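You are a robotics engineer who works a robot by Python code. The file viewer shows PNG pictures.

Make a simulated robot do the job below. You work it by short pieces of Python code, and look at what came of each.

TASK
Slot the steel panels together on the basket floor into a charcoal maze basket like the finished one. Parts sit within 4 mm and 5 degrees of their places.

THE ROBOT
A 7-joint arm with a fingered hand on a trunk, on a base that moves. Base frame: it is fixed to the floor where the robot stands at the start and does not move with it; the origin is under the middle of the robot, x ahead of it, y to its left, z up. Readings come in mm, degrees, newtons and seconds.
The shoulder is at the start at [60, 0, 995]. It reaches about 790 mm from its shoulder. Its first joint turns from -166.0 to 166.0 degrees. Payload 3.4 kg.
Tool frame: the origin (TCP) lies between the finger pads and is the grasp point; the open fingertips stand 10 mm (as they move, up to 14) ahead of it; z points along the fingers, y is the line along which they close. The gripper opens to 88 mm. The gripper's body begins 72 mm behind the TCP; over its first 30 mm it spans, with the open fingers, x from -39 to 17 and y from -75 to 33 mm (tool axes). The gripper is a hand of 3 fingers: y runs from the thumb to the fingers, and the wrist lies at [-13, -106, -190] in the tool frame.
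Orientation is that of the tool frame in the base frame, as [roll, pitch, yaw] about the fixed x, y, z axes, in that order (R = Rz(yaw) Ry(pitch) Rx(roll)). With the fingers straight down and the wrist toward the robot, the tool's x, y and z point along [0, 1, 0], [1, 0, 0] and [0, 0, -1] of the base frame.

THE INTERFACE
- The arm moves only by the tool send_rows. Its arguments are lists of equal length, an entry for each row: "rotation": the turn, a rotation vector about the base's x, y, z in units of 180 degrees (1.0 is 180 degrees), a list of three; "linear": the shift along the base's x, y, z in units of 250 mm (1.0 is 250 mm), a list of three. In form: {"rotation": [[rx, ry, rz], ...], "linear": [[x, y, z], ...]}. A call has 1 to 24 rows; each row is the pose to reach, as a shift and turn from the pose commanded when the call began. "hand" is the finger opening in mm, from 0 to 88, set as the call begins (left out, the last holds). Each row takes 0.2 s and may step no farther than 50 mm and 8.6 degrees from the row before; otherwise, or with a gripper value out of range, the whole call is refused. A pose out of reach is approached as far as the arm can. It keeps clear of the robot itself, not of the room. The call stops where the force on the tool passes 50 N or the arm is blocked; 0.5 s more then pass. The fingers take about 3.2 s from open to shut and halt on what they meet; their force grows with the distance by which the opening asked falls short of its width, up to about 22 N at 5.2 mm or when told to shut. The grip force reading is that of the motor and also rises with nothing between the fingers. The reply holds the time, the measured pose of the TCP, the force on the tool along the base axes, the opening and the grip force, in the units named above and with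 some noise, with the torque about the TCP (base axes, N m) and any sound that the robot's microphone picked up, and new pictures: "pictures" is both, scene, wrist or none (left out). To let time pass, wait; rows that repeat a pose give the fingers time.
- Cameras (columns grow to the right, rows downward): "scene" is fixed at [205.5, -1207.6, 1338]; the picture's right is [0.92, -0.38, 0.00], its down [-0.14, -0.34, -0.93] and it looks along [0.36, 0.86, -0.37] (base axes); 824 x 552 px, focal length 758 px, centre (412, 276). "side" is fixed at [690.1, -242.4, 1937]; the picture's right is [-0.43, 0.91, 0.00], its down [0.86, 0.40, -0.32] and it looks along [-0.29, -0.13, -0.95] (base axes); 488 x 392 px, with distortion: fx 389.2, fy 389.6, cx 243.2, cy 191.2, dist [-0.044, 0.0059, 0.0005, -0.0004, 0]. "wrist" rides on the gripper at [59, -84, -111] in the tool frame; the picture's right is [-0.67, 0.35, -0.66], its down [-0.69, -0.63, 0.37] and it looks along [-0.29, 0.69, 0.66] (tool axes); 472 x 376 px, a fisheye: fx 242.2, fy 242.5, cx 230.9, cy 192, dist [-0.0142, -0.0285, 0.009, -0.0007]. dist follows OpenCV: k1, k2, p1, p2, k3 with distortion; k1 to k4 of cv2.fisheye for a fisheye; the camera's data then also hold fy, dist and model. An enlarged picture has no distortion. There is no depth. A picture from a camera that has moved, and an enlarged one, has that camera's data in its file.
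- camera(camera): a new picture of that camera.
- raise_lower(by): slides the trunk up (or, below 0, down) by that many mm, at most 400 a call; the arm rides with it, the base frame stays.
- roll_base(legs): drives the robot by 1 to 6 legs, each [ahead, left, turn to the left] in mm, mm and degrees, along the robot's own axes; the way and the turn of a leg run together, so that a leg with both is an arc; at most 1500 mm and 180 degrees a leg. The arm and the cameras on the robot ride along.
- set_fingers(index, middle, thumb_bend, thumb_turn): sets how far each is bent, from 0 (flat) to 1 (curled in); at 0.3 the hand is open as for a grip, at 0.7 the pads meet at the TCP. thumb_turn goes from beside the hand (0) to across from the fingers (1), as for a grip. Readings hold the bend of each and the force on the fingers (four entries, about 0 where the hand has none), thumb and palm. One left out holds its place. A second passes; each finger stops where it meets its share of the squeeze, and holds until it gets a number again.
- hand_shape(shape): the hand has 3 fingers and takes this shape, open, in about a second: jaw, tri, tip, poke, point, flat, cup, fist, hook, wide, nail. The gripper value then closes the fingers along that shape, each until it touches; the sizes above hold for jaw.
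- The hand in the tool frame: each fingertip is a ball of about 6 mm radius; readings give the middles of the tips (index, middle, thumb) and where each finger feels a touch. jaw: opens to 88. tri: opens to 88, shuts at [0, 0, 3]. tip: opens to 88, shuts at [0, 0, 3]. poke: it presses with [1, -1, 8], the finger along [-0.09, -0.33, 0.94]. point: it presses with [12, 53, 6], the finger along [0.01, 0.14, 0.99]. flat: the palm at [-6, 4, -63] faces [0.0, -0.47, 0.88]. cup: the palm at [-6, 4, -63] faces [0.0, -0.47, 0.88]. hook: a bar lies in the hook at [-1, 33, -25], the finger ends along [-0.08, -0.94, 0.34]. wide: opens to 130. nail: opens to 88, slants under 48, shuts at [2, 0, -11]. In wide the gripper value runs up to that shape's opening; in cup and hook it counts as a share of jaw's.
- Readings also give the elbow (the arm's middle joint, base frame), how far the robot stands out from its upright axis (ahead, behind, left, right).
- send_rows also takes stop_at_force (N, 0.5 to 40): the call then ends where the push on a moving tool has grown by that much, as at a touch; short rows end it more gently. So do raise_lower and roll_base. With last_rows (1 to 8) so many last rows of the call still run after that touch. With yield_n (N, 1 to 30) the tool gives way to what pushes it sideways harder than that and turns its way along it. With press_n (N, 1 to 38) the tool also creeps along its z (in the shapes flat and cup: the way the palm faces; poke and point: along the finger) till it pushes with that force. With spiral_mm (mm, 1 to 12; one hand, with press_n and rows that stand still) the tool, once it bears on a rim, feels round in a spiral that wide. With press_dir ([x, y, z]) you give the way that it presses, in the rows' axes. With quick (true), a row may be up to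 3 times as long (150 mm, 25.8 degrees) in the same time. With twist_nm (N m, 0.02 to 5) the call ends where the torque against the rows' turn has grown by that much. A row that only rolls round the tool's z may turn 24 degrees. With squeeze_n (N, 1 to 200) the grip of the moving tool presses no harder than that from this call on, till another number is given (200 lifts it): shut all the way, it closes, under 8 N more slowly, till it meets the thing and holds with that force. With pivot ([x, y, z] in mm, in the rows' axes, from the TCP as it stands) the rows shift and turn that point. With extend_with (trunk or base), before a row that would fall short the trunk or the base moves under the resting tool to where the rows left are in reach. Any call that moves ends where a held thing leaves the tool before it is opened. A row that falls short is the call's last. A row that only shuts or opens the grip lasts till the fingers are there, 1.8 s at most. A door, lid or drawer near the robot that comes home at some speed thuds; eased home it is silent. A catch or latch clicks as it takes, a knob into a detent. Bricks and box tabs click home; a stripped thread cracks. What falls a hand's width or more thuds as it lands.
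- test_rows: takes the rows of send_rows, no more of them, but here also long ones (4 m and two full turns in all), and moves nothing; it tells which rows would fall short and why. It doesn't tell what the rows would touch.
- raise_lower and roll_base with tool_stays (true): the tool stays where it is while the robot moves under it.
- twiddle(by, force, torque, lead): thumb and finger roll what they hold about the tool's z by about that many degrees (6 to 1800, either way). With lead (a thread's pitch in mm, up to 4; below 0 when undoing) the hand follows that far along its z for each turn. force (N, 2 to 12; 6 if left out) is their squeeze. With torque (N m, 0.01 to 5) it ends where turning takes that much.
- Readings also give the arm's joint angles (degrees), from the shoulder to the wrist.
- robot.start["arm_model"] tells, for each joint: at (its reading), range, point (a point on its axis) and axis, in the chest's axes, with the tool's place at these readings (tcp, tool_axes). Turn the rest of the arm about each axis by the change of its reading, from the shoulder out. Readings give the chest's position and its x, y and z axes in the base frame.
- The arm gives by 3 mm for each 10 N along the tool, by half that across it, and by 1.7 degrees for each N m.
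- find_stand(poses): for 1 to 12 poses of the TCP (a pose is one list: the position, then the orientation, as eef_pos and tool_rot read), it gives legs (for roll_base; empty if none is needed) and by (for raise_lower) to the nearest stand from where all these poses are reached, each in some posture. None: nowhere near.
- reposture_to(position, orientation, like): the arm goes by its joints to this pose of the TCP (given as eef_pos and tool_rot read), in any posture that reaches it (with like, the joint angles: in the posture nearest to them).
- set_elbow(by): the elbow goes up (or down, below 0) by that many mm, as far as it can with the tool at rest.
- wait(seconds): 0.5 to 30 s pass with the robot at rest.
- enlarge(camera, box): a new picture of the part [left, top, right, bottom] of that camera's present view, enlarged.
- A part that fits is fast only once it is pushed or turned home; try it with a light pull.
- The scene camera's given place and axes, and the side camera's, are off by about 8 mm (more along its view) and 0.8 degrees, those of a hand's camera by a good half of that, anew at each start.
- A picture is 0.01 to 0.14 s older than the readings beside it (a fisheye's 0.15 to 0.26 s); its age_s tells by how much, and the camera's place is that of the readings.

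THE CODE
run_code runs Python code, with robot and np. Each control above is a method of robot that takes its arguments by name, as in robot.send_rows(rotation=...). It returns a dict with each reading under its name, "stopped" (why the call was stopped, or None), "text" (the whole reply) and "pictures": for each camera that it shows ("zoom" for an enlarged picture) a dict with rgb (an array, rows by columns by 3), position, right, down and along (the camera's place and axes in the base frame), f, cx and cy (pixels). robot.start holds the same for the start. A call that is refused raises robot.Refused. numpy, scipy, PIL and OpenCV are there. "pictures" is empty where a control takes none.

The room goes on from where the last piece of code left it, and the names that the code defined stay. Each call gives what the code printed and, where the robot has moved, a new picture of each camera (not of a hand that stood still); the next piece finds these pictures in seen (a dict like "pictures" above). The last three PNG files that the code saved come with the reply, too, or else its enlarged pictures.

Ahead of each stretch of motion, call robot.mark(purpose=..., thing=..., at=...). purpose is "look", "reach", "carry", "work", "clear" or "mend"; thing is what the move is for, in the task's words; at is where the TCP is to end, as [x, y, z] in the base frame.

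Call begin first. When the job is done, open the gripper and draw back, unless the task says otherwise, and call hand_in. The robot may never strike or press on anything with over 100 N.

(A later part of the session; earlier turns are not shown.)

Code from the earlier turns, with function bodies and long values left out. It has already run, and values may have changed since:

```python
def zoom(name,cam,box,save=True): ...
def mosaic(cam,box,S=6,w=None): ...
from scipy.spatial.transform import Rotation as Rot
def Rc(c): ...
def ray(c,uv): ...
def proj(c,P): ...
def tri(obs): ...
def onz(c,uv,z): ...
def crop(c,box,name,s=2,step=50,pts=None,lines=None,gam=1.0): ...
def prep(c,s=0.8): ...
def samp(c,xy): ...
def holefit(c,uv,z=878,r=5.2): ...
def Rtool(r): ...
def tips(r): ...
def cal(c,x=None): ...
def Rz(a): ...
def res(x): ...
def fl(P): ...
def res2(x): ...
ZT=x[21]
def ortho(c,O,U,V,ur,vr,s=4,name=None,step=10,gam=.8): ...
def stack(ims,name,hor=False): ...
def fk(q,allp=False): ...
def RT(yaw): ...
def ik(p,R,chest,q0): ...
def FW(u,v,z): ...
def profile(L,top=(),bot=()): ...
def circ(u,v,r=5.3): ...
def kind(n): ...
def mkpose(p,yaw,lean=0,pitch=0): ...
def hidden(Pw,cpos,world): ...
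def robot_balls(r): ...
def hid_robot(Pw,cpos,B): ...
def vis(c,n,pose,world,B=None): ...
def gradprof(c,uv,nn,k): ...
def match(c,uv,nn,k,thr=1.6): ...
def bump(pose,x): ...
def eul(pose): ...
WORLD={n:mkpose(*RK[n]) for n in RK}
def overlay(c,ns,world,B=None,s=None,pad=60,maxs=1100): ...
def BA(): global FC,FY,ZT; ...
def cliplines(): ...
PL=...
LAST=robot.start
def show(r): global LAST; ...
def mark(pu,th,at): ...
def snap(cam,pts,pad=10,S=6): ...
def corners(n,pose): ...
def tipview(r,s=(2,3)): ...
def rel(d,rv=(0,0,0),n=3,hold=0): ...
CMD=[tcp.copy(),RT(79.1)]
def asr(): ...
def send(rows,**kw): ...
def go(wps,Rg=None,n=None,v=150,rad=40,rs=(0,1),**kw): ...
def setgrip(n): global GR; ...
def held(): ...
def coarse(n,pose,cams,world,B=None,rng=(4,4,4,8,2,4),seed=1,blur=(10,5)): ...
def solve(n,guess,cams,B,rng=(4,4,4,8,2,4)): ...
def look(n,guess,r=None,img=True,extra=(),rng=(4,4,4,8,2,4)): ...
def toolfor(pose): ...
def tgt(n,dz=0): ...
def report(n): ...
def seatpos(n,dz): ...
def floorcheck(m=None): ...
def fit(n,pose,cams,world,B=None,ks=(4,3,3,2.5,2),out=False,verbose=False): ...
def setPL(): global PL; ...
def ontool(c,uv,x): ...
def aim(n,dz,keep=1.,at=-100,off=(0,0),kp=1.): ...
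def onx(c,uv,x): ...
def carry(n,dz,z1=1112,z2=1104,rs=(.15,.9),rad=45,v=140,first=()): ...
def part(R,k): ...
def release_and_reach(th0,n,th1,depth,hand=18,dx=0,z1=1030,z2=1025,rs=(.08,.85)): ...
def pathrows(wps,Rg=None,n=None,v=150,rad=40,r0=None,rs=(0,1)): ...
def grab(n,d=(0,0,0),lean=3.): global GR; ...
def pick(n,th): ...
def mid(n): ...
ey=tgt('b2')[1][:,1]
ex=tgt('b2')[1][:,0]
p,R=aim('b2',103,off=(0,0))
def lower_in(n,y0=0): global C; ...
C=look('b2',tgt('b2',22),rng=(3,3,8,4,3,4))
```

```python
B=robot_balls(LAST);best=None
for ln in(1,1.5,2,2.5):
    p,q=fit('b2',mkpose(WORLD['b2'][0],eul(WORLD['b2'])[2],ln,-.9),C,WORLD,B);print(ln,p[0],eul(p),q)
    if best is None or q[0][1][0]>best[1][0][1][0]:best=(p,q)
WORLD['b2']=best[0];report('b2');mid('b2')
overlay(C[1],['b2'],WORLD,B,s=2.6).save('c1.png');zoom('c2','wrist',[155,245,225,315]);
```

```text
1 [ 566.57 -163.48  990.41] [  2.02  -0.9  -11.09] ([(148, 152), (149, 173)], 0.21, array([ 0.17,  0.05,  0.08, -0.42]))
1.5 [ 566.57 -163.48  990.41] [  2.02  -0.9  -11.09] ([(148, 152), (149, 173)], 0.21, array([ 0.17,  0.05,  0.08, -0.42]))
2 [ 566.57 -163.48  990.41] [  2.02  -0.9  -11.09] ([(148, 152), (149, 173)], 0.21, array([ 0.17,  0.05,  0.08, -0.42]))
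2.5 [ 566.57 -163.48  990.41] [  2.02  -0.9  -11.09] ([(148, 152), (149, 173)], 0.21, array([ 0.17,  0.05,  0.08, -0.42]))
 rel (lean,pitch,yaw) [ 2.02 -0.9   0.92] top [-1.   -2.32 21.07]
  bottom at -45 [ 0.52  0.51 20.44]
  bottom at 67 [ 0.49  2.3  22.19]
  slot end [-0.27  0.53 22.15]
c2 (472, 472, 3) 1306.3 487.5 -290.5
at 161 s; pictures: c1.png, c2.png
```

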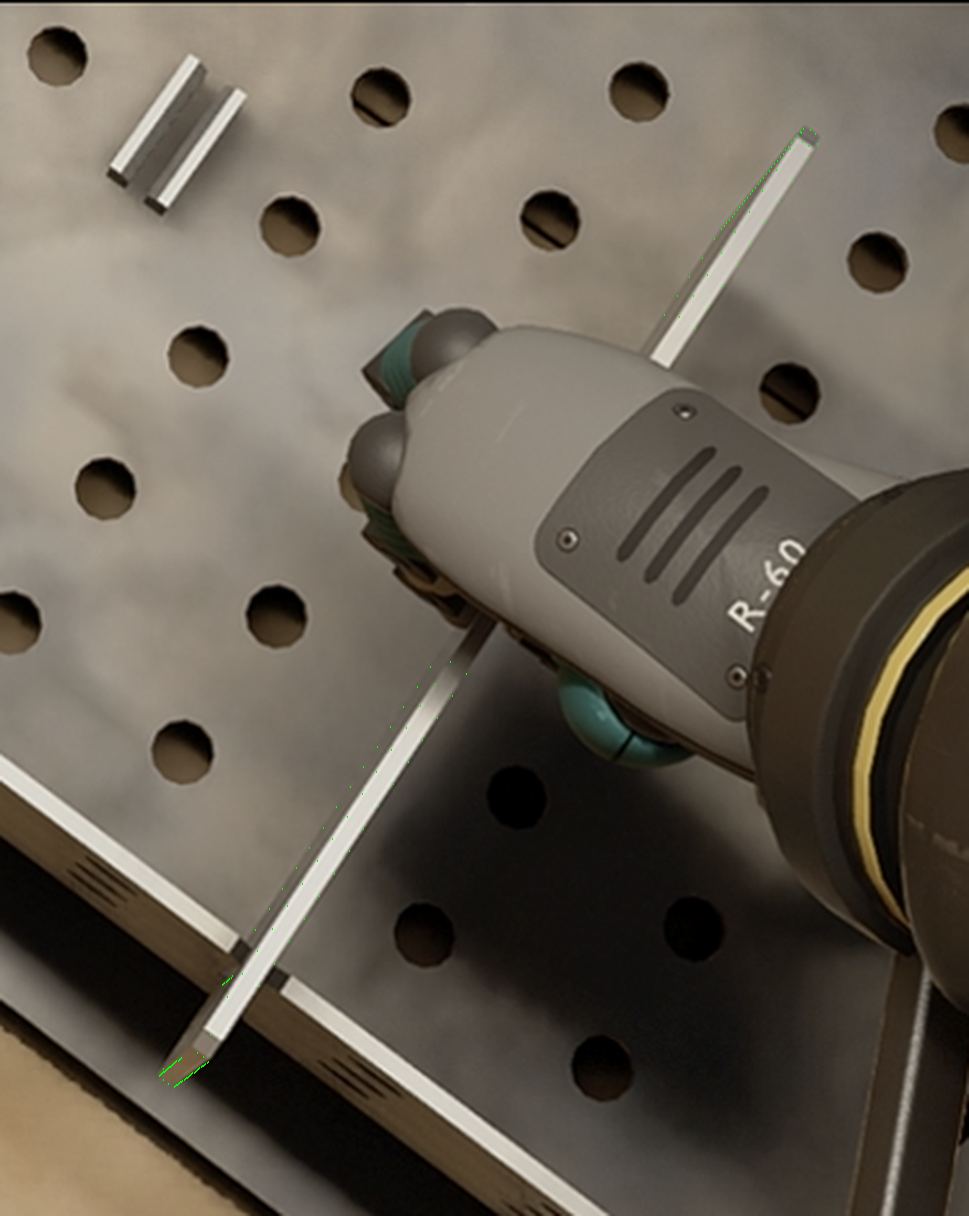

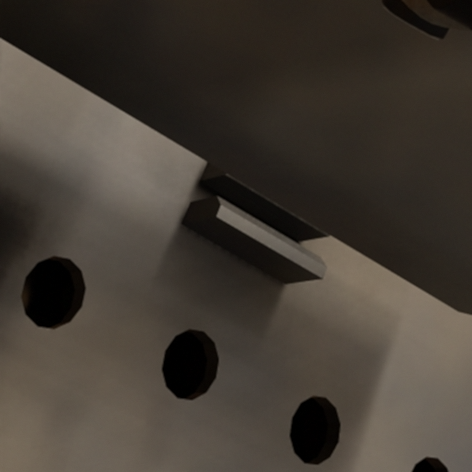

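```python
setgrip('b2')
r=go([CMD[0]+.9*ex+[0,0,-9],seatpos('b2',-1)+.2*ex-.3*ey],None,n=9,rad=2,stop_at_force=8);C=look('b2',mkpose(PL['b2'][0],PL['b2'][1],.8),rng=(3,3,8,2,3,3));report('b2');o=mid('b2')
```

```text
{'stopped': None, 'time_s': 163.2, 'eef_pos': [564.1, -162.7, 956.7], 'tool_rot': [179.7, 0.0, -18.8], 'force': [0.0, 0.5, -2.1], 'wrist_torque': [-0.02, -0.01, 0.05], 'gripper_width': 0.0, 'grasp_force': 21.7, 'finger forces': [13.1, 7.8, 0.0, 0.0, 21.0, 0.0], 'fingertips': [[4.3, 2.0, 3.0], [-9.6, 4.2, 3.2], [-0.3, -7.5, 1.4]], 'joint angles': [-36.4, 45.6, -14.5, 62.2, -16.3, 99.3, 133.7]}
['touch: [[4.8, -1.3, 3.1], [-8.9, 1.5, 3.0], [0.3, -2.6, 1.7]]', "joints allow a turn about the tool's z of: [30.0, -110.0]"]
cmd [ 566.93 -162.41  956.13] [180.     0.   -18.67]
b2 [ 568.2  -162.48  969.39] [  0.98   0.01 -11.56] ([(140, 153), (165, 170)], 0.19, array([ 0.11,  0.08,  0.11, -0.2 ]))
 rel (lean,pitch,yaw) [0.98 0.01 0.44] top [ 0.39 -1.    0.04]
  bottom at -45 [0.35 0.35 0.07]
  bottom at 67 [0.35 1.22 0.05]
  slot end [0.37 0.37 0.04]
at 163 s; pictures: scene, wrist, side, c1.png
```

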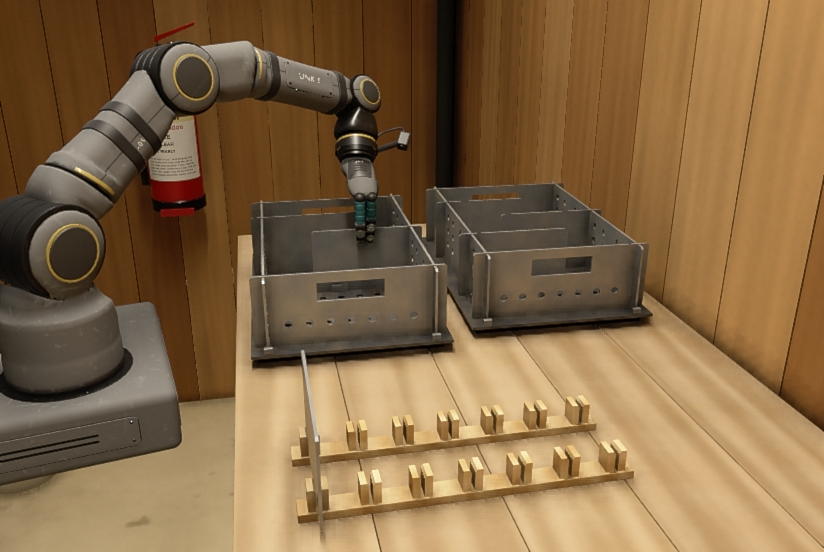

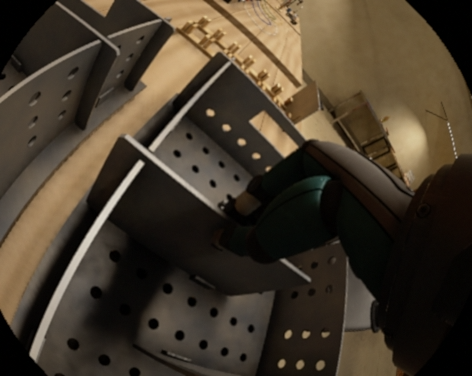

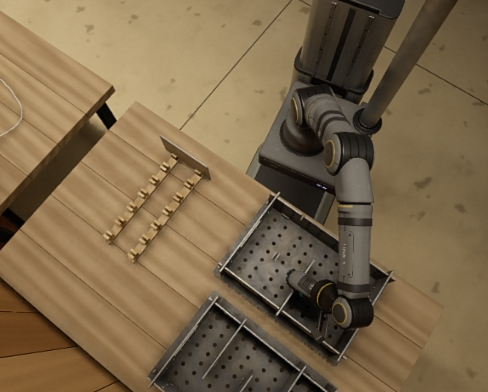

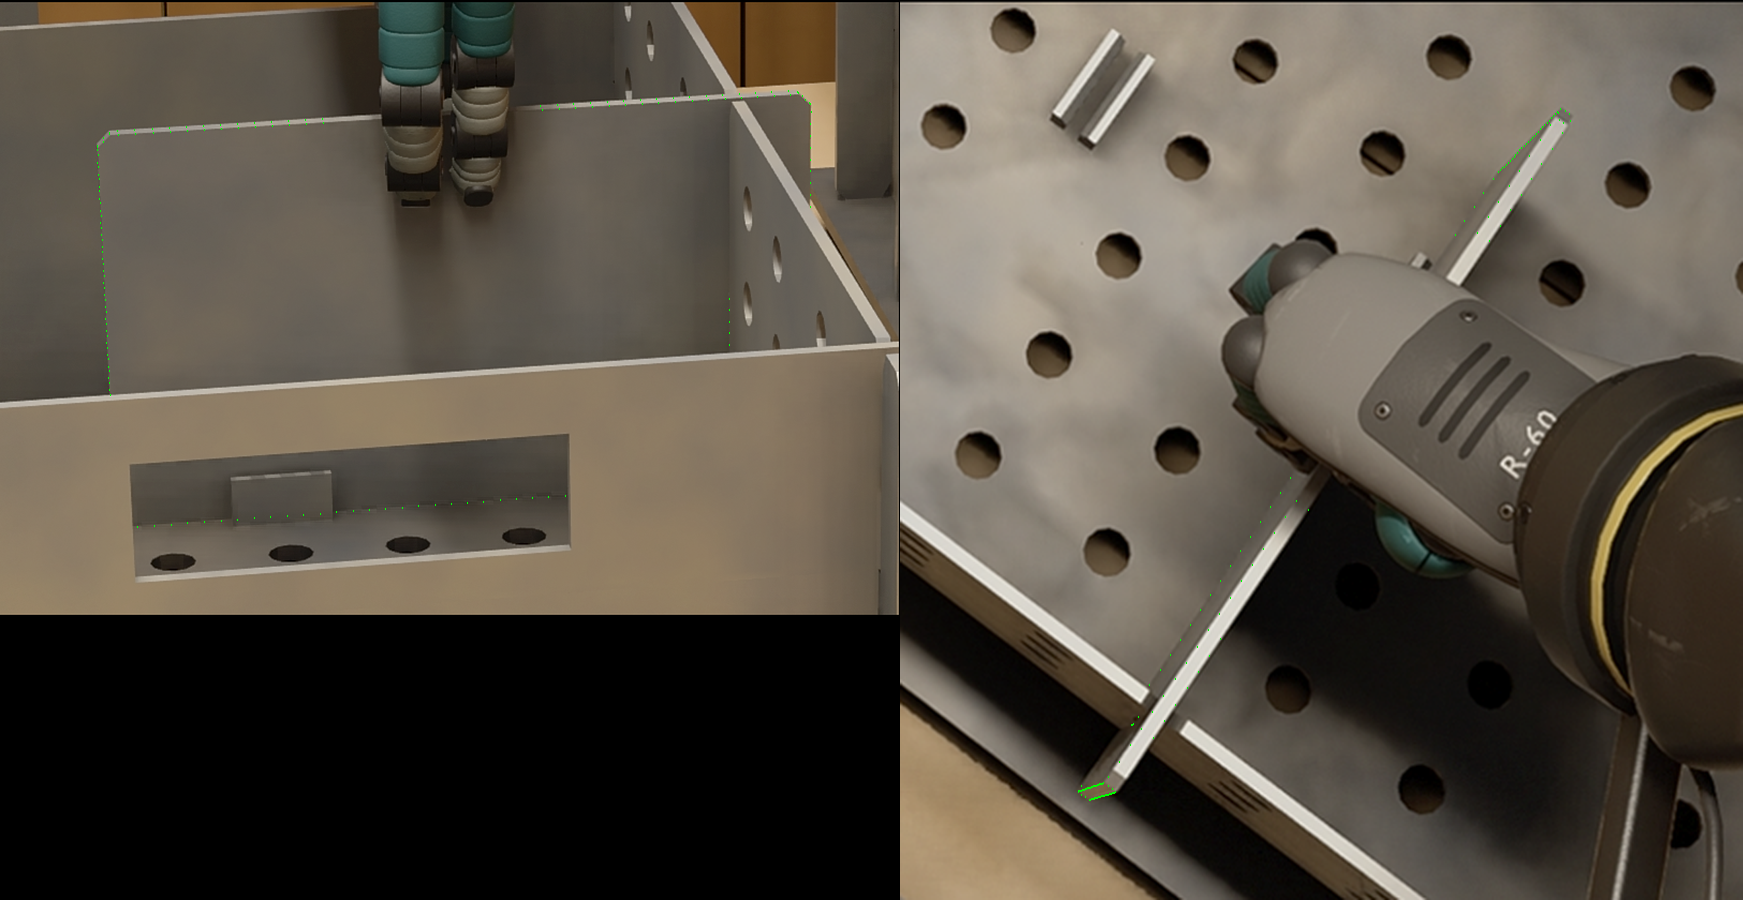

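```python
CMD[0]=CMD[0]+[-1.2,0,0]
A2,B2=release_and_reach('second steel baffle panel','b1','last steel baffle panel',12,hand=20,dx=-.9,z1=1028,z2=1028,rs=(.08,.88))
```

```text
{'stopped': None, 'time_s': 164.7, 'eef_pos': [566.4, -161.9, 956.2], 'tool_rot': [179.8, 0.0, -18.8], 'force': [-0.7, 0.4, 0.5], 'wrist_torque': [0.02, -0.02, 0.0], 'gripper_width': 20.2, 'grasp_force': 0.0, 'finger forces': [0.1, 0.0, 0.0, 0.1, 0.0, 0.0], 'fingertips': [[5.7, 16.0, 3.1], [-8.6, 16.0, 3.5], [0.1, -17.1, 3.0]], 'joint angles': [-36.4, 45.7, -14.5, 62.3, -16.2, 99.1, 133.8]}
['mean force: [0.02, -0.49, 0.12]', "joints allow a turn about the tool's z of: [30.0, -110.0]"]
cmd [ 565.73 -162.41  956.13] [180.     0.   -18.67]
24 every row is in reach
fingertips at the last pose, as now bent (base frame): [[379.0, -581.0, 945.0], [376.0, -594.0, 945.0], [346.0, -579.0, 945.0]]
{'stopped': None, 'time_s': 171.5, 'eef_pos': [361.3, -583.6, 948.2], 'tool_rot': [179.6, 0.1, 79.3], 'force': [-0.3, 0.1, -0.3], 'wrist_torque': [0.01, -0.02, -0.02], 'gripper_width': 19.9, 'grasp_force': 0.1, 'finger forces': [0.0, 0.0, 0.1, 0.0, 0.0, 0.0], 'fingertips': [[5.7, 16.0, 3.1], [-8.6, 16.0, 3.5], [0.1, -17.1, 3.0]], 'joint angles': [-28.9, -34.1, -84.4, 129.0, -11.6, 28.9, -42.7]}
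["joints allow a turn about the tool's z of: [40.0, 0.0]"]
cmd [ 361.29 -582.67  948.36] [180.     0.    79.25]
tips in panel [[  3.89 -16.2  -15.16]
 [-10.41 -16.21 -15.53]
 [ -1.74  16.9  -15.28]]
at 172 s; pictures: scene, wrist, side, c1.png, c2.png
```

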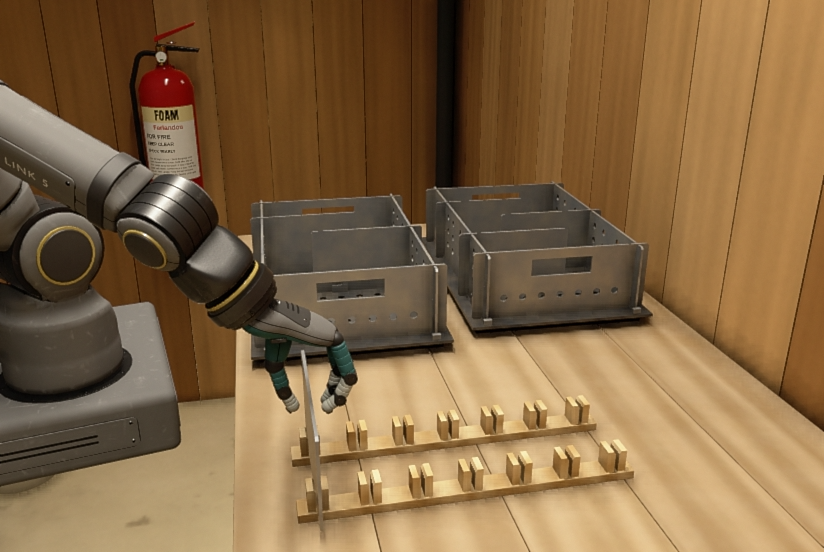

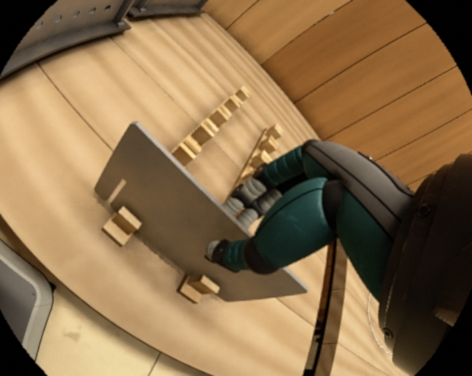

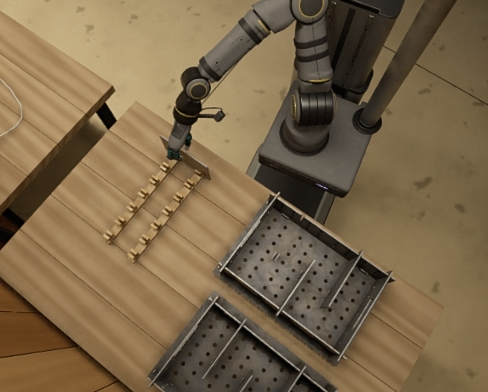

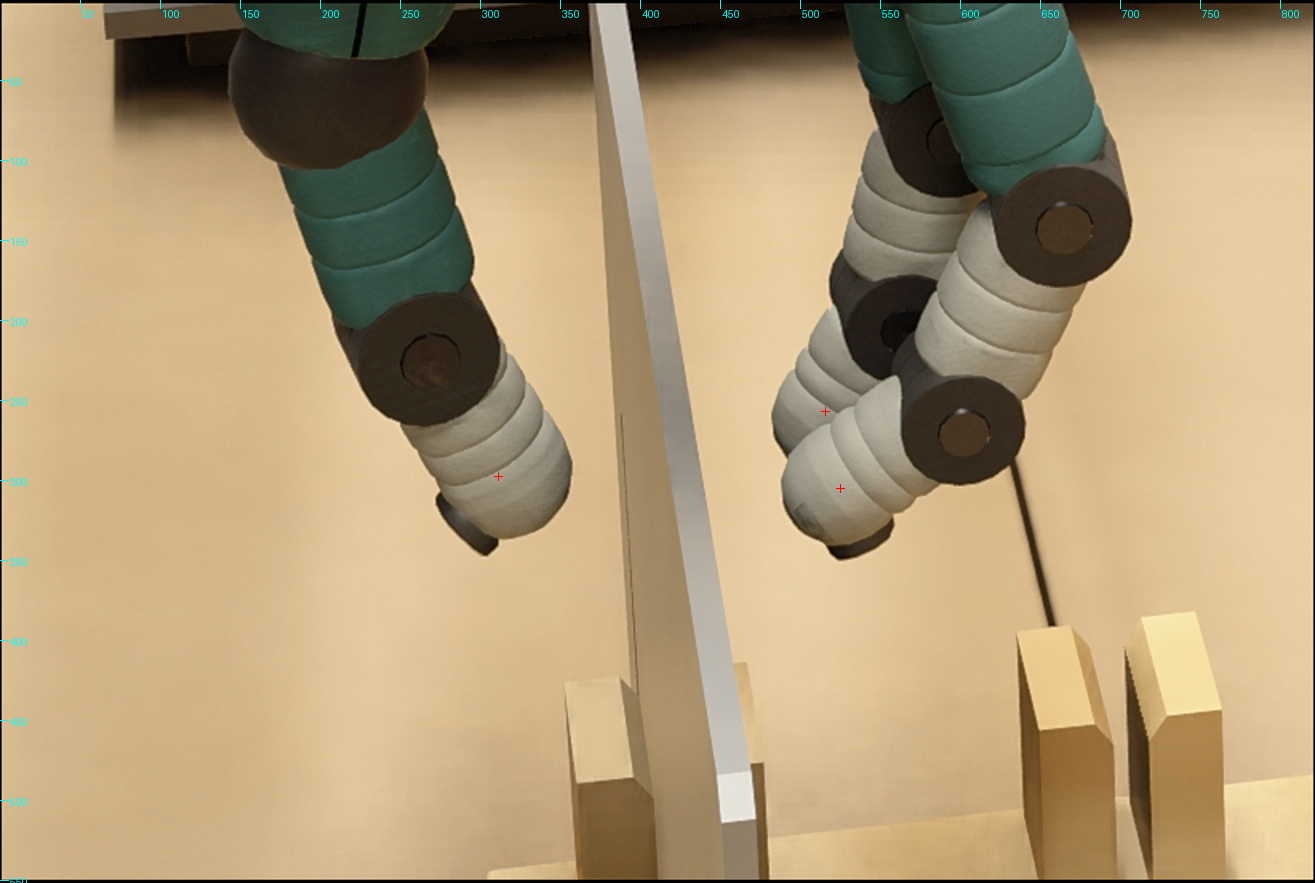

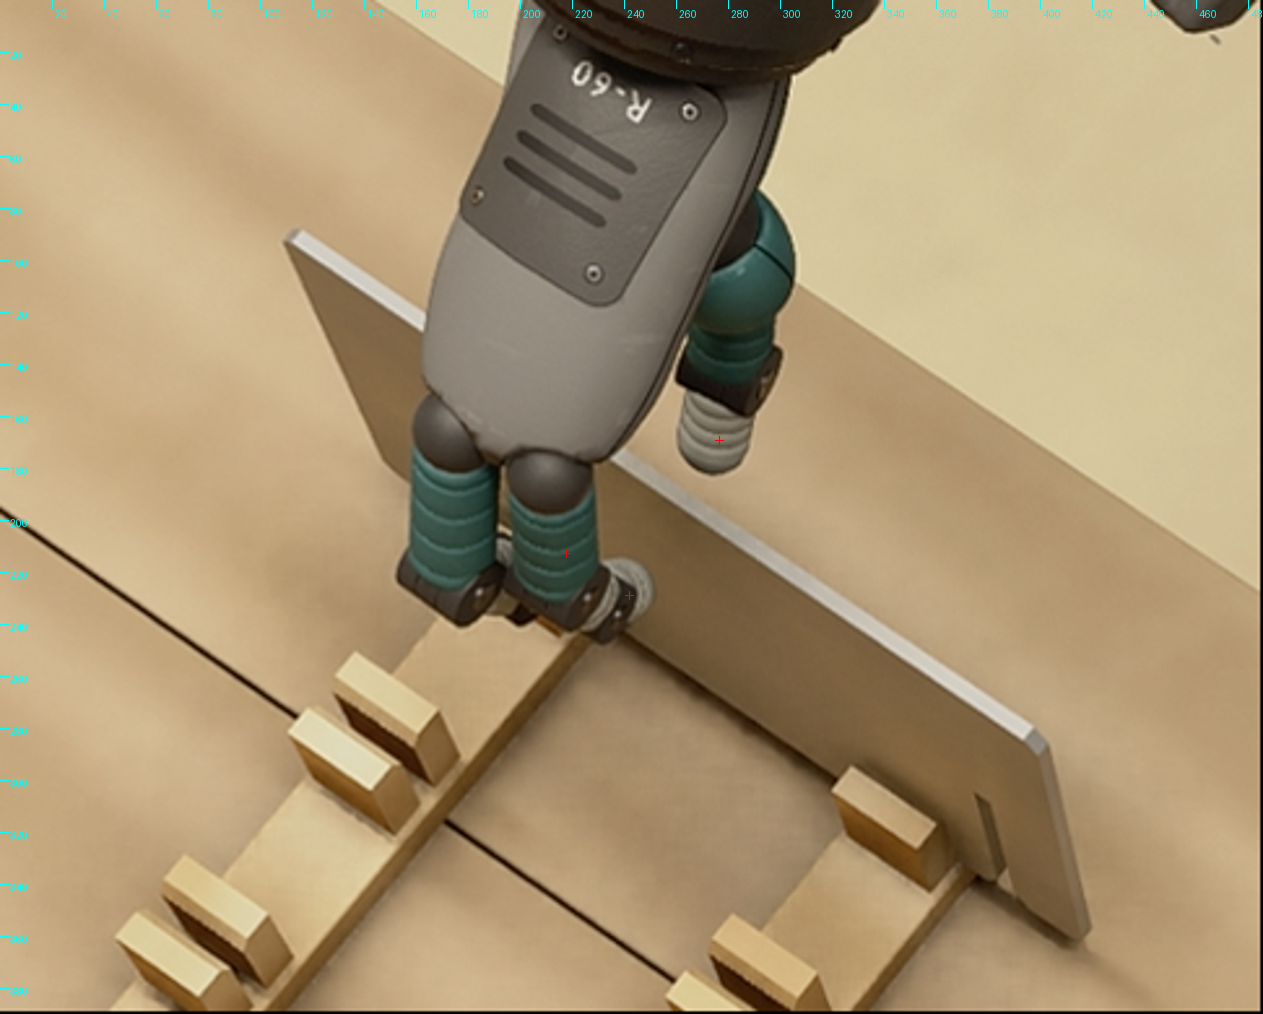

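```python
p=PL['b1'][0]+[0,0,-12];print(LAST['elbow'])
ts=[robot.test_rows(**pathrows([np.r_[CMD[0][:2],1103],np.r_[p[:2],1096]]+end,RT(PL['b1'][1]-1),r0=asr(),rs=(.3,.9),rad=35,n=24))['text'] for end in([p+[0,0,109]],[p])];print(ts)
def pick(n,th,d=(0,0,0)):
    ok=grab(n,d)
    if not ok: return False
    mark('carry',th,PL[n][0]+[0,0,-12])
    r=go([CMD[0]+[0,0,40]],n=7);look(n,held(),img=False);setgrip(n)
    return abs(WORLD[n][0][2]-ZT-40)<4 and abs(eul(WORLD[n])[1])<3
if all(t.startswith('every') for t in ts) and pick('b1','last steel baffle panel',(1.2,0,0)):
    C=carry('b1',109,z1=1103,z2=1096,rs=(.25,.99),rad=35,v=100)
```

```text
[27.0, -400.0, 1264.0]
['every row is in reach\nfingertips at the last pose, as now bent (base frame): [[462.0, -210.0, 1063.0], [476.0, -213.0, 1063.0], [460.0, -244.0, 1063.0]]', 'every row is in reach\nfingertips at the last pose, as now bent (base frame): [[462.0, -210.0, 954.0], [476.0, -213.0, 954.0], [460.0, -244.0, 954.0]]']
{'stopped': None, 'time_s': 173.0, 'eef_pos': [361.5, -582.0, 946.8], 'tool_rot': [179.6, 0.1, 79.3], 'force': [0.0, 0.9, -0.1], 'wrist_torque': [0.03, -0.06, 0.01], 'gripper_width': 0.0, 'grasp_force': 22.4, 'finger forces': [13.6, 6.4, 0.1, 0.0, 19.9, 0.1], 'fingertips': [[4.7, 4.1, 3.1], [-10.9, 4.9, 2.9], [-0.2, -5.7, 2.8]], 'joint angles': [-28.6, -34.1, -84.2, 129.4, -11.6, 28.6, -42.6]}
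['mean force: [0.28, 0.05, 0.07]', 'touch: [[5.2, 1.4, 3.0], [-11.5, 0.7, 2.5], [0.2, -2.3, 1.9]]', "joints allow a turn about the tool's z of: [40.0, 0.0]"]
cmd [ 361.52 -581.49  948.36] [180.     0.    79.25]
b1 [ 361.09 -581.58  960.16] [-0.21  0.06 79.24] ([(191, 214), (220, 229)], 0.13, array([0.06, 0.08, 0.19, 0.  ]))
{'stopped': None, 'time_s': 174.8, 'eef_pos': [361.5, -580.0, 988.8], 'tool_rot': [179.6, 0.2, 79.3], 'force': [0.5, 0.6, -3.3], 'wrist_torque': [0.03, -0.02, -0.02], 'gripper_width': 0.0, 'grasp_force': 22.2, 'finger forces': [13.6, 6.5, 0.0, 0.0, 19.8, 0.0], 'fingertips': [[3.6, 4.1, 3.7], [-11.2, 4.1, 3.3], [-0.5, -6.4, 1.9]], 'joint angles': [-22.1, -33.5, -74.6, 126.2, -10.1, 35.6, -40.3]}
['touch: [[4.9, 1.7, 2.7], [-10.9, 0.8, 2.0], [-1.0, -2.1, 1.6]]', "joints allow a turn about the tool's z of: [240.0, 0.0]"]
cmd [ 361.52 -581.49  988.36] [180.     0.    79.25]
b1 [ 362.2  -580.24 1000.67] [ 2.15  1.47 78.97] ([(223, 234), (217, 218)], 0.15, array([0.09, 0.08, 0.26, 0.01]))
24 every row is in reach
fingertips at the last pose, as now bent (base frame): [[460.0, -219.0, 1062.0], [474.0, -222.0, 1063.0], [463.0, -230.0, 1064.0]]
every row is in reach
fingertips at the last pose, as now bent (base frame): [[460.0, -219.0, 950.0], [474.0, -222.0, 951.0], [463.0, -230.0, 952.0]]
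{'stopped': None, 'time_s': 180.1, 'eef_pos': [464.4, -222.9, 1066.2], 'tool_rot': [179.7, 0.2, 168.5], 'force': [1.0, 0.7, -4.3], 'wrist_torque': [0.03, 0.0, 0.04], 'gripper_width': 0.0, 'grasp_force': 22.4, 'finger forces': [13.3, 6.3, 0.0, 0.0, 19.5, 0.0], 'fingertips': [[4.8, 2.5, 3.1], [-7.7, 4.9, 3.5], [-0.5, -6.4, 1.9]], 'joint angles': [-50.2, -7.9, -51.5, 110.6, 32.6, 70.2, -90.2]}
['touch: [[3.9, 0.2, 2.8], [-8.3, 0.5, 2.5], [-0.2, -2.4, 2.1]]', "joints allow a turn about the tool's z of: [210.0, -80.0]"]
cmd [ 461.88 -223.79 1065.93] [180.     0.   168.77]
b1 [ 463.79 -224.42 1078.25] [  3.66  -1.48 172.79] ([(264, 265), (184, 190)], 0.16, array([ 0.25,  0.22,  0.36, -0.41]))
 rel (lean,pitch,yaw) [ 3.66 -1.48  4.3 ] top [ -0.79  -3.08 108.91]
  bottom at -45 [  1.44   0.1  107.98]
  bottom at 67 [  1.09   8.5  110.87]
at 180 s; pictures: scene, wrist, side, c1.png
```

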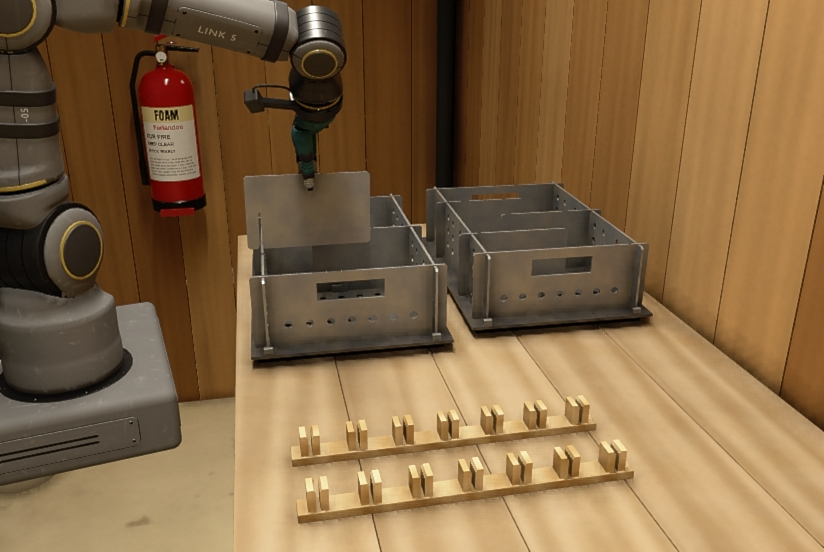

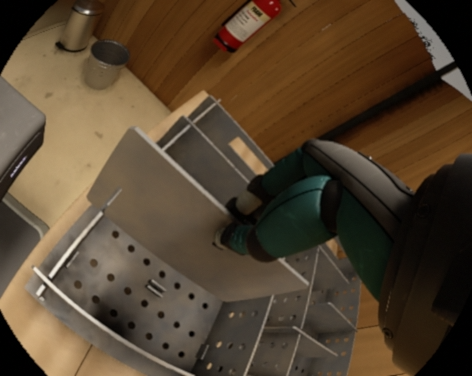

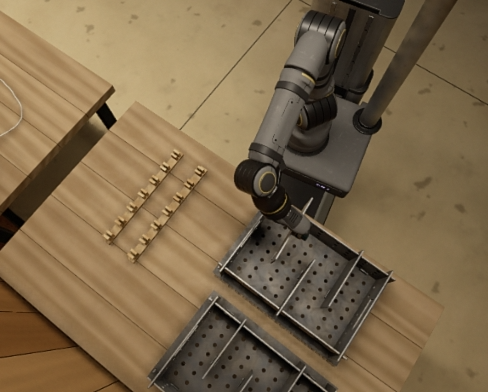

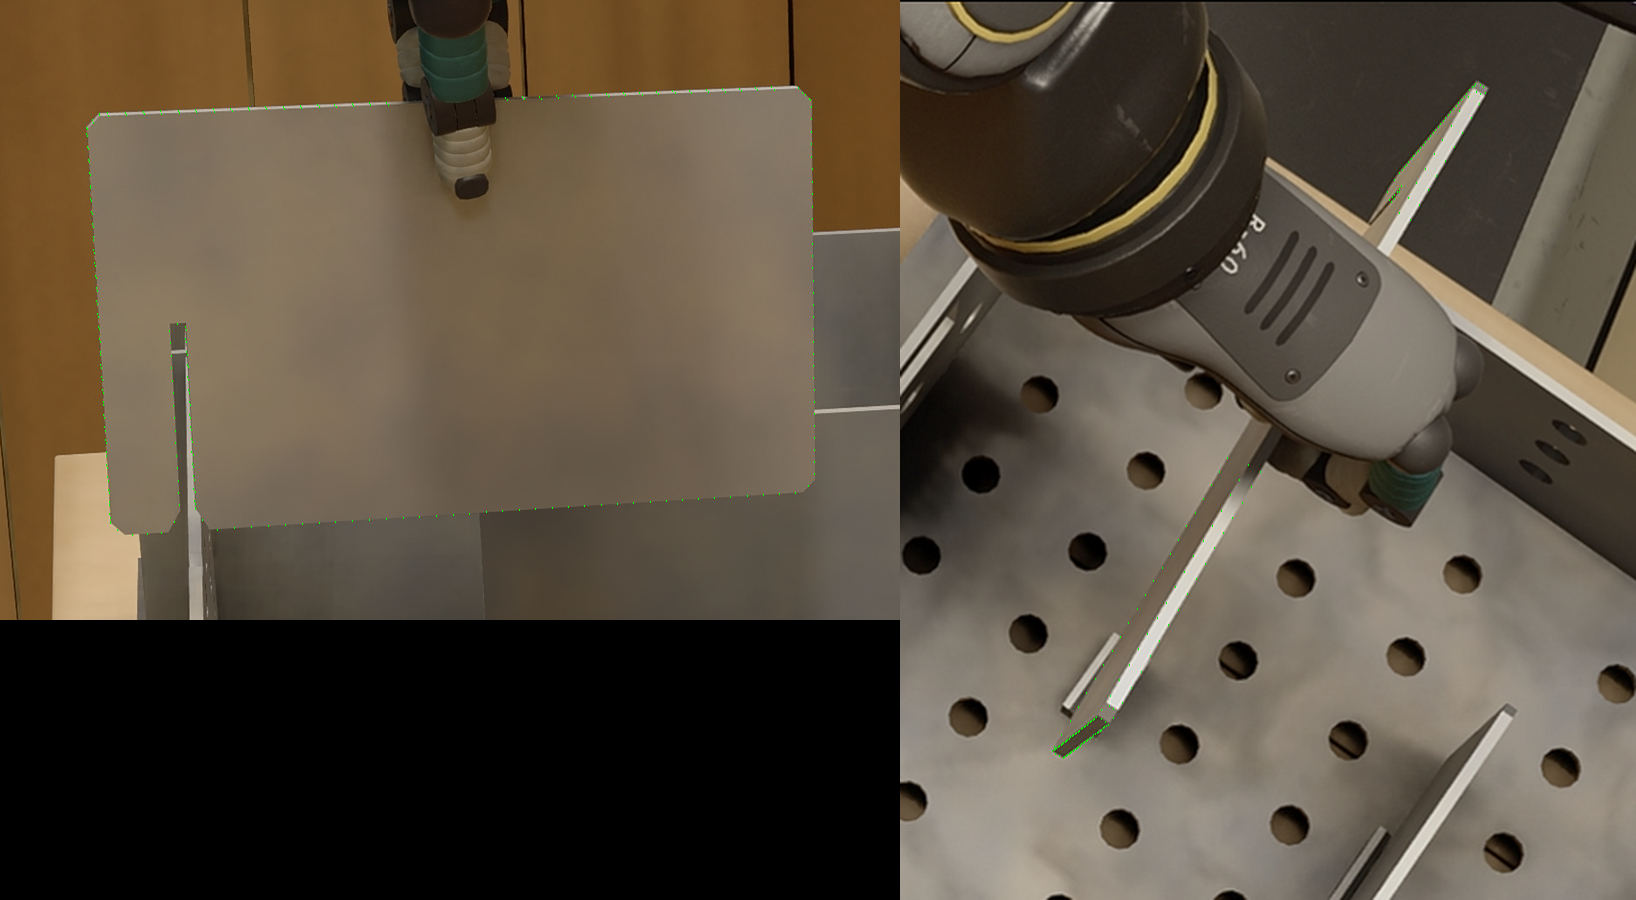

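```python
ey=tgt('b1')[1][:,1];ex=tgt('b1')[1][:,0]
setgrip('b1');p,R=aim('b1',103,off=(.5,1))
r=go([p],part(R,.8),n=7);C=look('b1',held(),rng=(3,3,3,3,3,9),extra=corners('b1',tgt('b1',60)));report('b1');o=mid('b1')
```

```text
{'stopped': None, 'time_s': 181.7, 'eef_pos': [464.8, -220.7, 1060.5], 'tool_rot': [179.8, 0.3, 165.5], 'force': [0.3, -0.5, -4.2], 'wrist_torque': [0.01, 0.01, -0.02], 'gripper_width': 0.0, 'grasp_force': 22.1, 'finger forces': [13.5, 6.7, 0.1, 0.0, 19.8, 0.0], 'fingertips': [[4.8, 2.5, 3.1], [-9.7, 4.2, 3.4], [-0.4, -6.5, 1.8]], 'joint angles': [-49.8, -8.8, -50.4, 112.5, 32.1, 66.7, -87.6]}
['touch: [[3.8, -0.2, 3.3], [-9.9, 1.7, 3.0], [-0.2, -2.8, 1.7]]', "joints allow a turn about the tool's z of: [220.0, -90.0]"]
cmd [ 463.65 -221.65 1059.79] [180.     0.   165.33]
b1 [ 465.84 -221.92 1071.61] [  3.66  -0.32 167.81] ([(235, 238), (177, 184)], 0.16, array([ 0.29,  0.04,  0.28, -0.43]))
 rel (lean,pitch,yaw) [ 3.66 -0.32 -0.68] top [ -2.3   -5.93 102.26]
  bottom at -45 [ -1.67   0.98 102.22]
  bottom at 67 [ -1.68  -0.35 102.84]
  slot end [ -1.99  -3.54 102.74]
at 182 s; pictures: scene, wrist, side, c1.png
```

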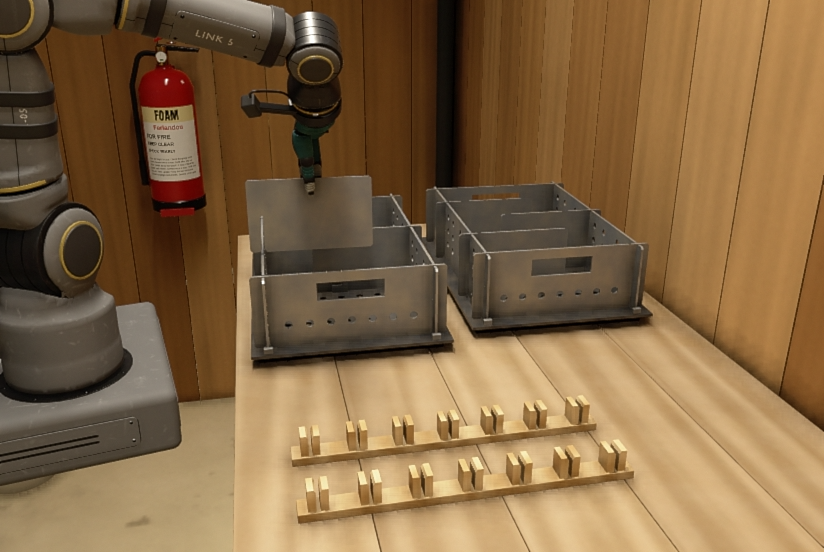

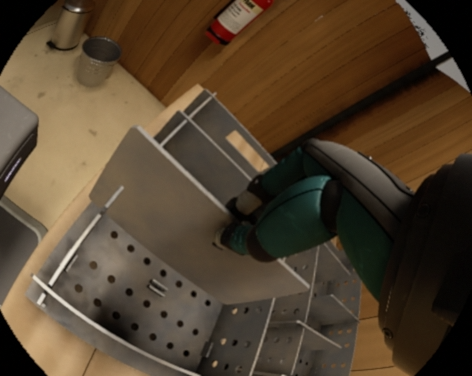

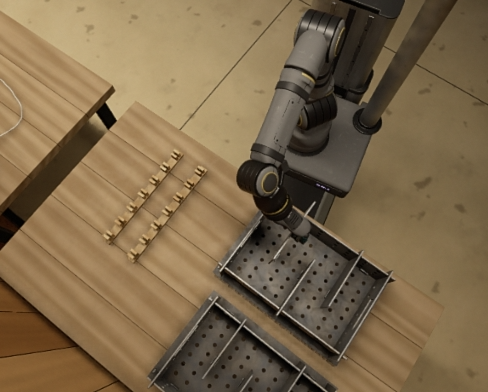

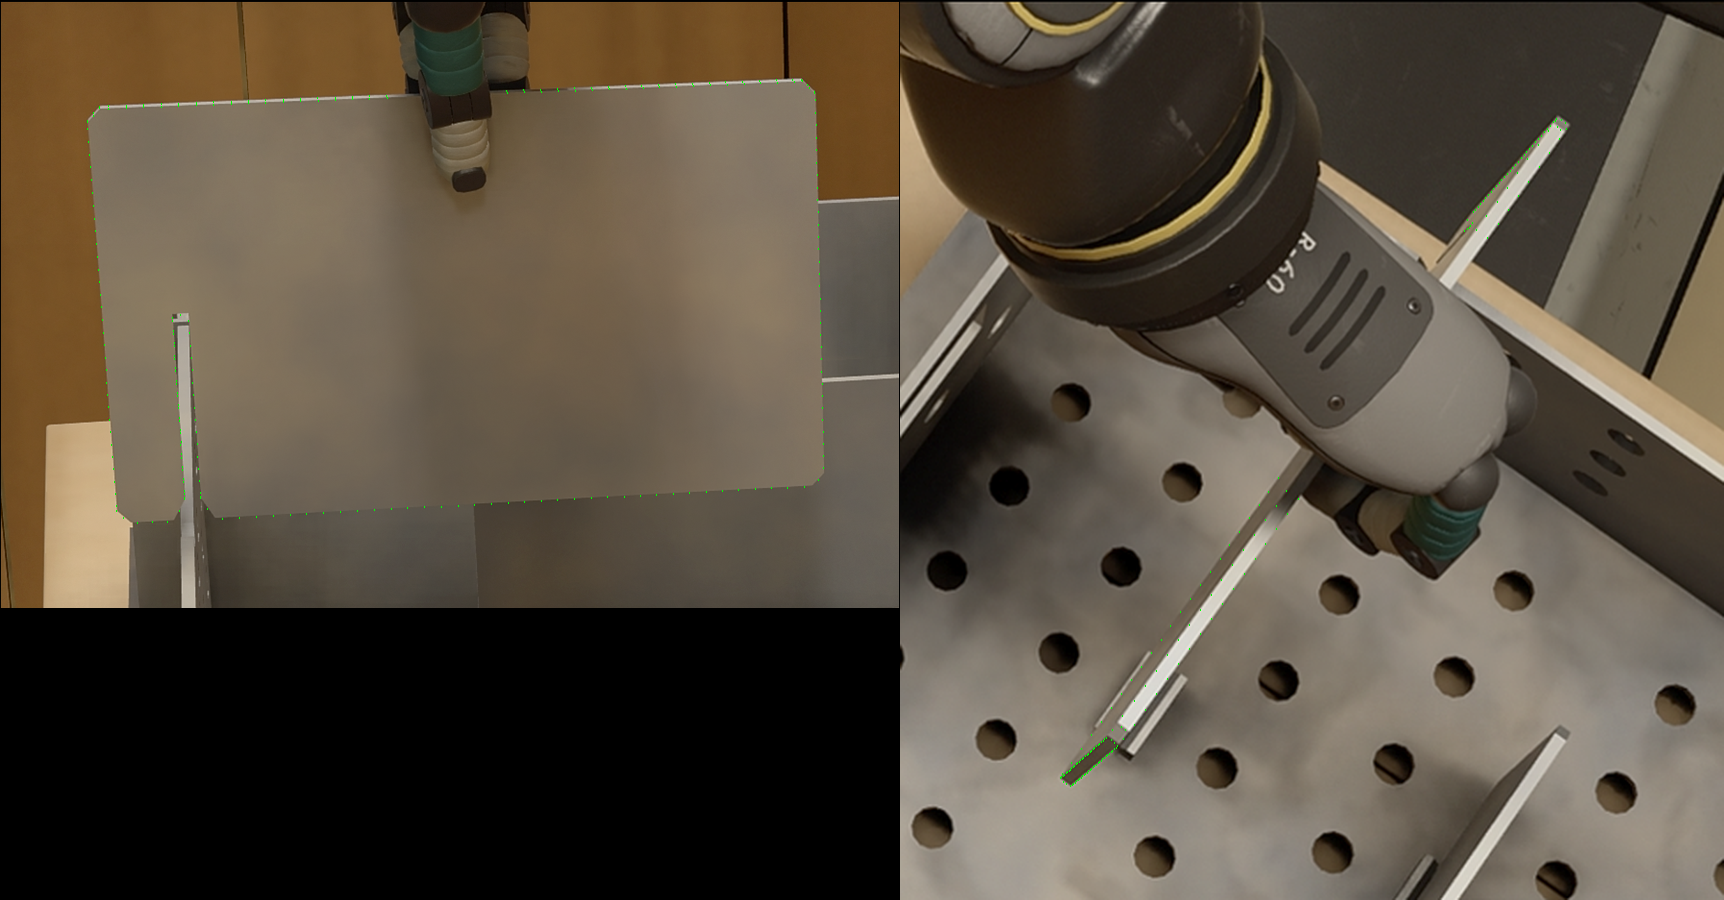

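```python
lower_in('b1',y0=.8)
```

```text
{'stopped': None, 'time_s': 184.5, 'eef_pos': [463.1, -223.9, 1016.0], 'tool_rot': [179.7, 0.3, 165.6], 'force': [0.2, -0.8, -3.2], 'wrist_torque': [0.07, 0.02, 0.03], 'gripper_width': 0.0, 'grasp_force': 22.2, 'finger forces': [13.1, 8.4, 0.0, 0.1, 21.8, 0.1], 'fingertips': [[4.8, 2.5, 3.1], [-12.0, 3.9, 3.0], [-0.1, -6.1, 2.0]], 'joint angles': [-49.4, -5.5, -52.4, 118.7, 37.0, 61.9, -95.8]}
['touch: [[4.0, 0.0, 2.7], [-12.0, 0.6, 2.9], [-0.2, -2.7, 2.1]]', "joints allow a turn about the tool's z of: [220.0, -100.0]"]
cmd [ 461.12 -223.96 1015.43] [180.     0.   165.33]
b1 [ 464.09 -225.73 1027.69] [  1.49  -4.79 168.28] ([(225, 237), (219, 219)], 0.18, array([ 0.2 ,  0.19,  0.2 , -0.37]))
 rel (lean,pitch,yaw) [ 1.49 -4.79 -0.21] top [-1.34 -1.85 58.34]
  bottom at -45 [ 7.16  0.89 54.97]
  bottom at 67 [ 6.77  0.48 64.32]
  slot end [ 2.6  -0.81 64.12]
at 184 s; pictures: scene, wrist, side, c1.png
```

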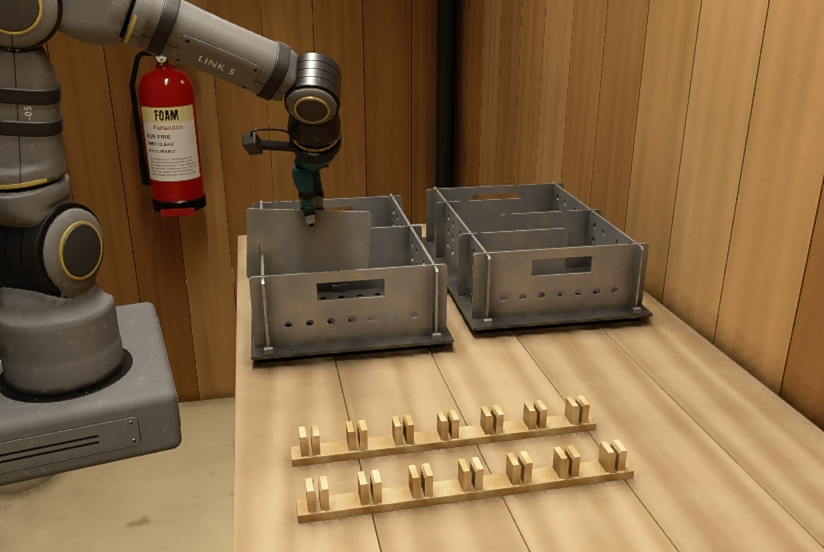

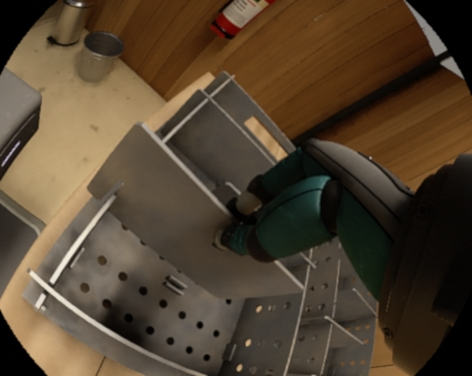

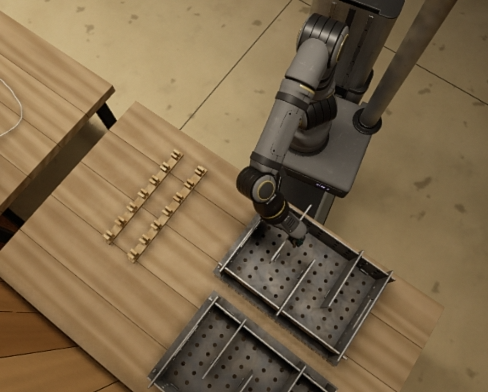

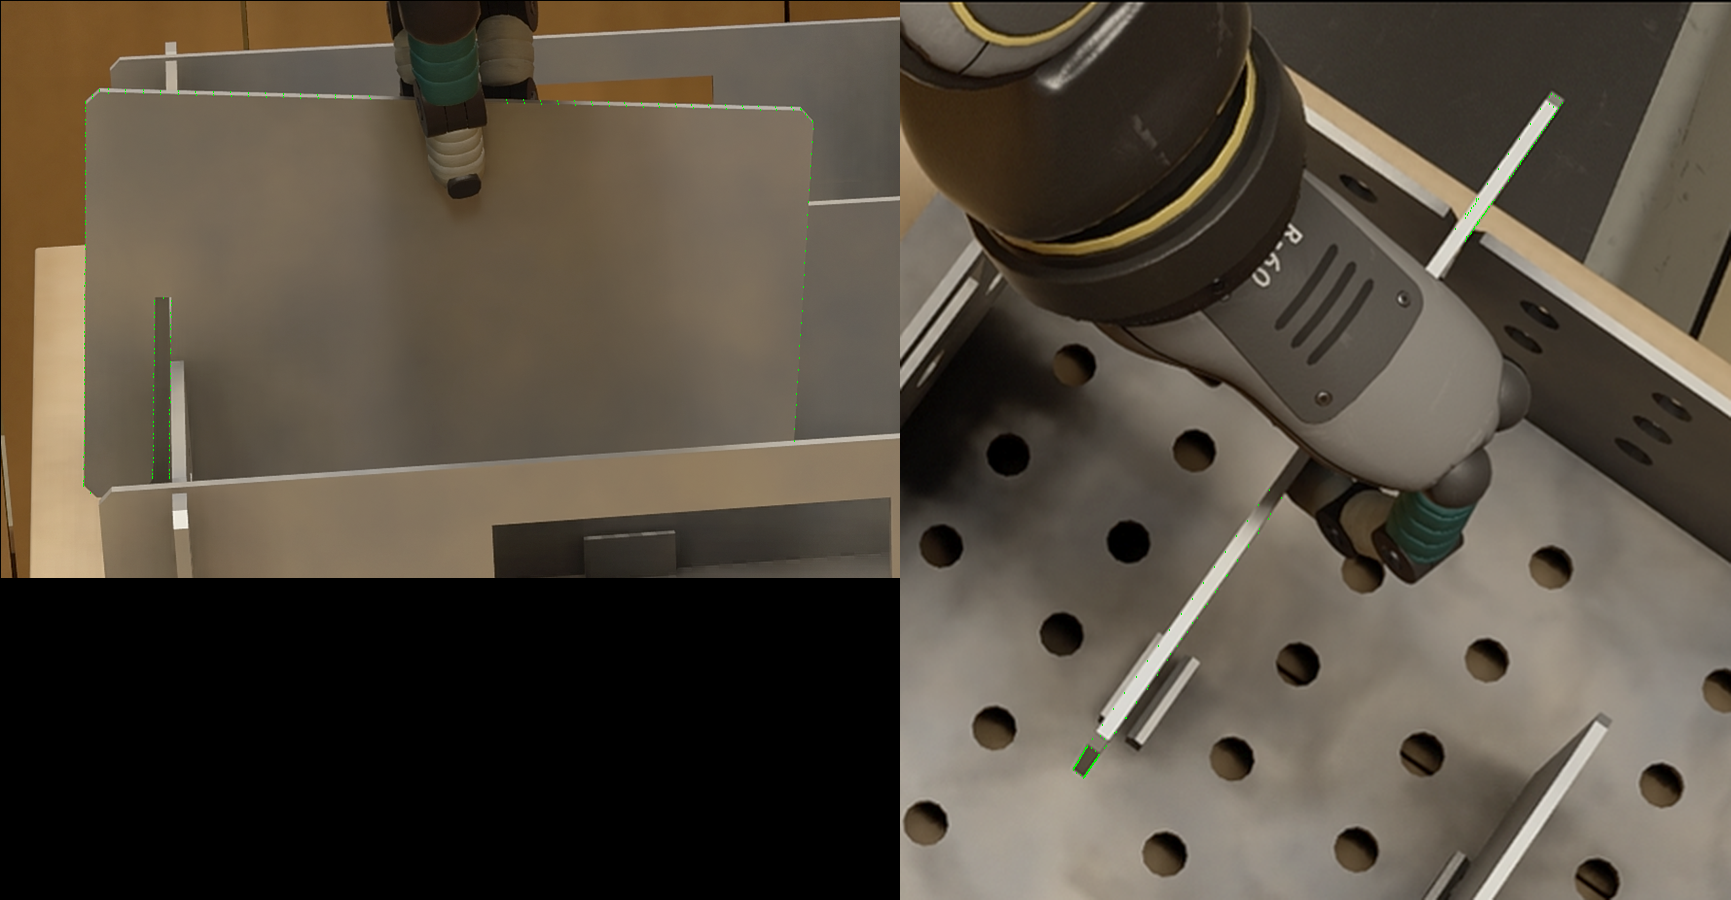

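```python
setgrip('b1')
Rp=Rot.from_rotvec(np.radians(-5)*ex+np.radians(2)*ey).as_matrix()
r=go([CMD[0]+[0,0,1]+.4*ey],Rp@CMD[1],n=6);C=look('b1',mkpose(WORLD['b1'][0]+[0,0,1],168.3,1.4,-2),rng=(3,3,3,2,4,4));report('b1');o=mid('b1')
```

```text
{'stopped': None, 'time_s': 185.9, 'eef_pos': [461.5, -223.7, 1016.2], 'tool_rot': [174.9, 1.9, 165.1], 'force': [-0.3, -0.3, -4.2], 'wrist_torque': [0.0, -0.02, 0.02], 'gripper_width': 0.0, 'grasp_force': 22.2, 'finger forces': [13.5, 6.6, 0.0, 0.1, 20.2, 0.1], 'fingertips': [[4.8, 2.5, 3.1], [-9.1, 3.7, 3.3], [-0.1, -6.1, 2.0]], 'joint angles': [-48.9, -8.2, -53.8, 121.8, 40.7, 60.1, -100.9]}
['touch: [[4.2, 0.7, 2.7], [-8.7, 1.3, 2.8], [0.5, -2.8, 1.5]]', "joints allow a turn about the tool's z of: [260.0, -90.0]"]
cmd [ 461.04 -224.35 1016.43] [174.9    1.72 165.25]
b1 [ 461.58 -226.   1028.16] [  1.63   0.37 168.33] ([(142, 167), (143, 194)], 0.26, array([ 0.15,  0.13,  0.02, -0.54]))
 rel (lean,pitch,yaw) [ 1.63  0.37 -0.16] top [ 1.06 -1.09 58.82]
  bottom at -45 [ 0.43  1.87 59.15]
  bottom at 67 [ 0.43  1.57 58.43]
  slot end [ 0.74  0.15 58.41]
at 186 s; pictures: scene, wrist, side, c1.png
```

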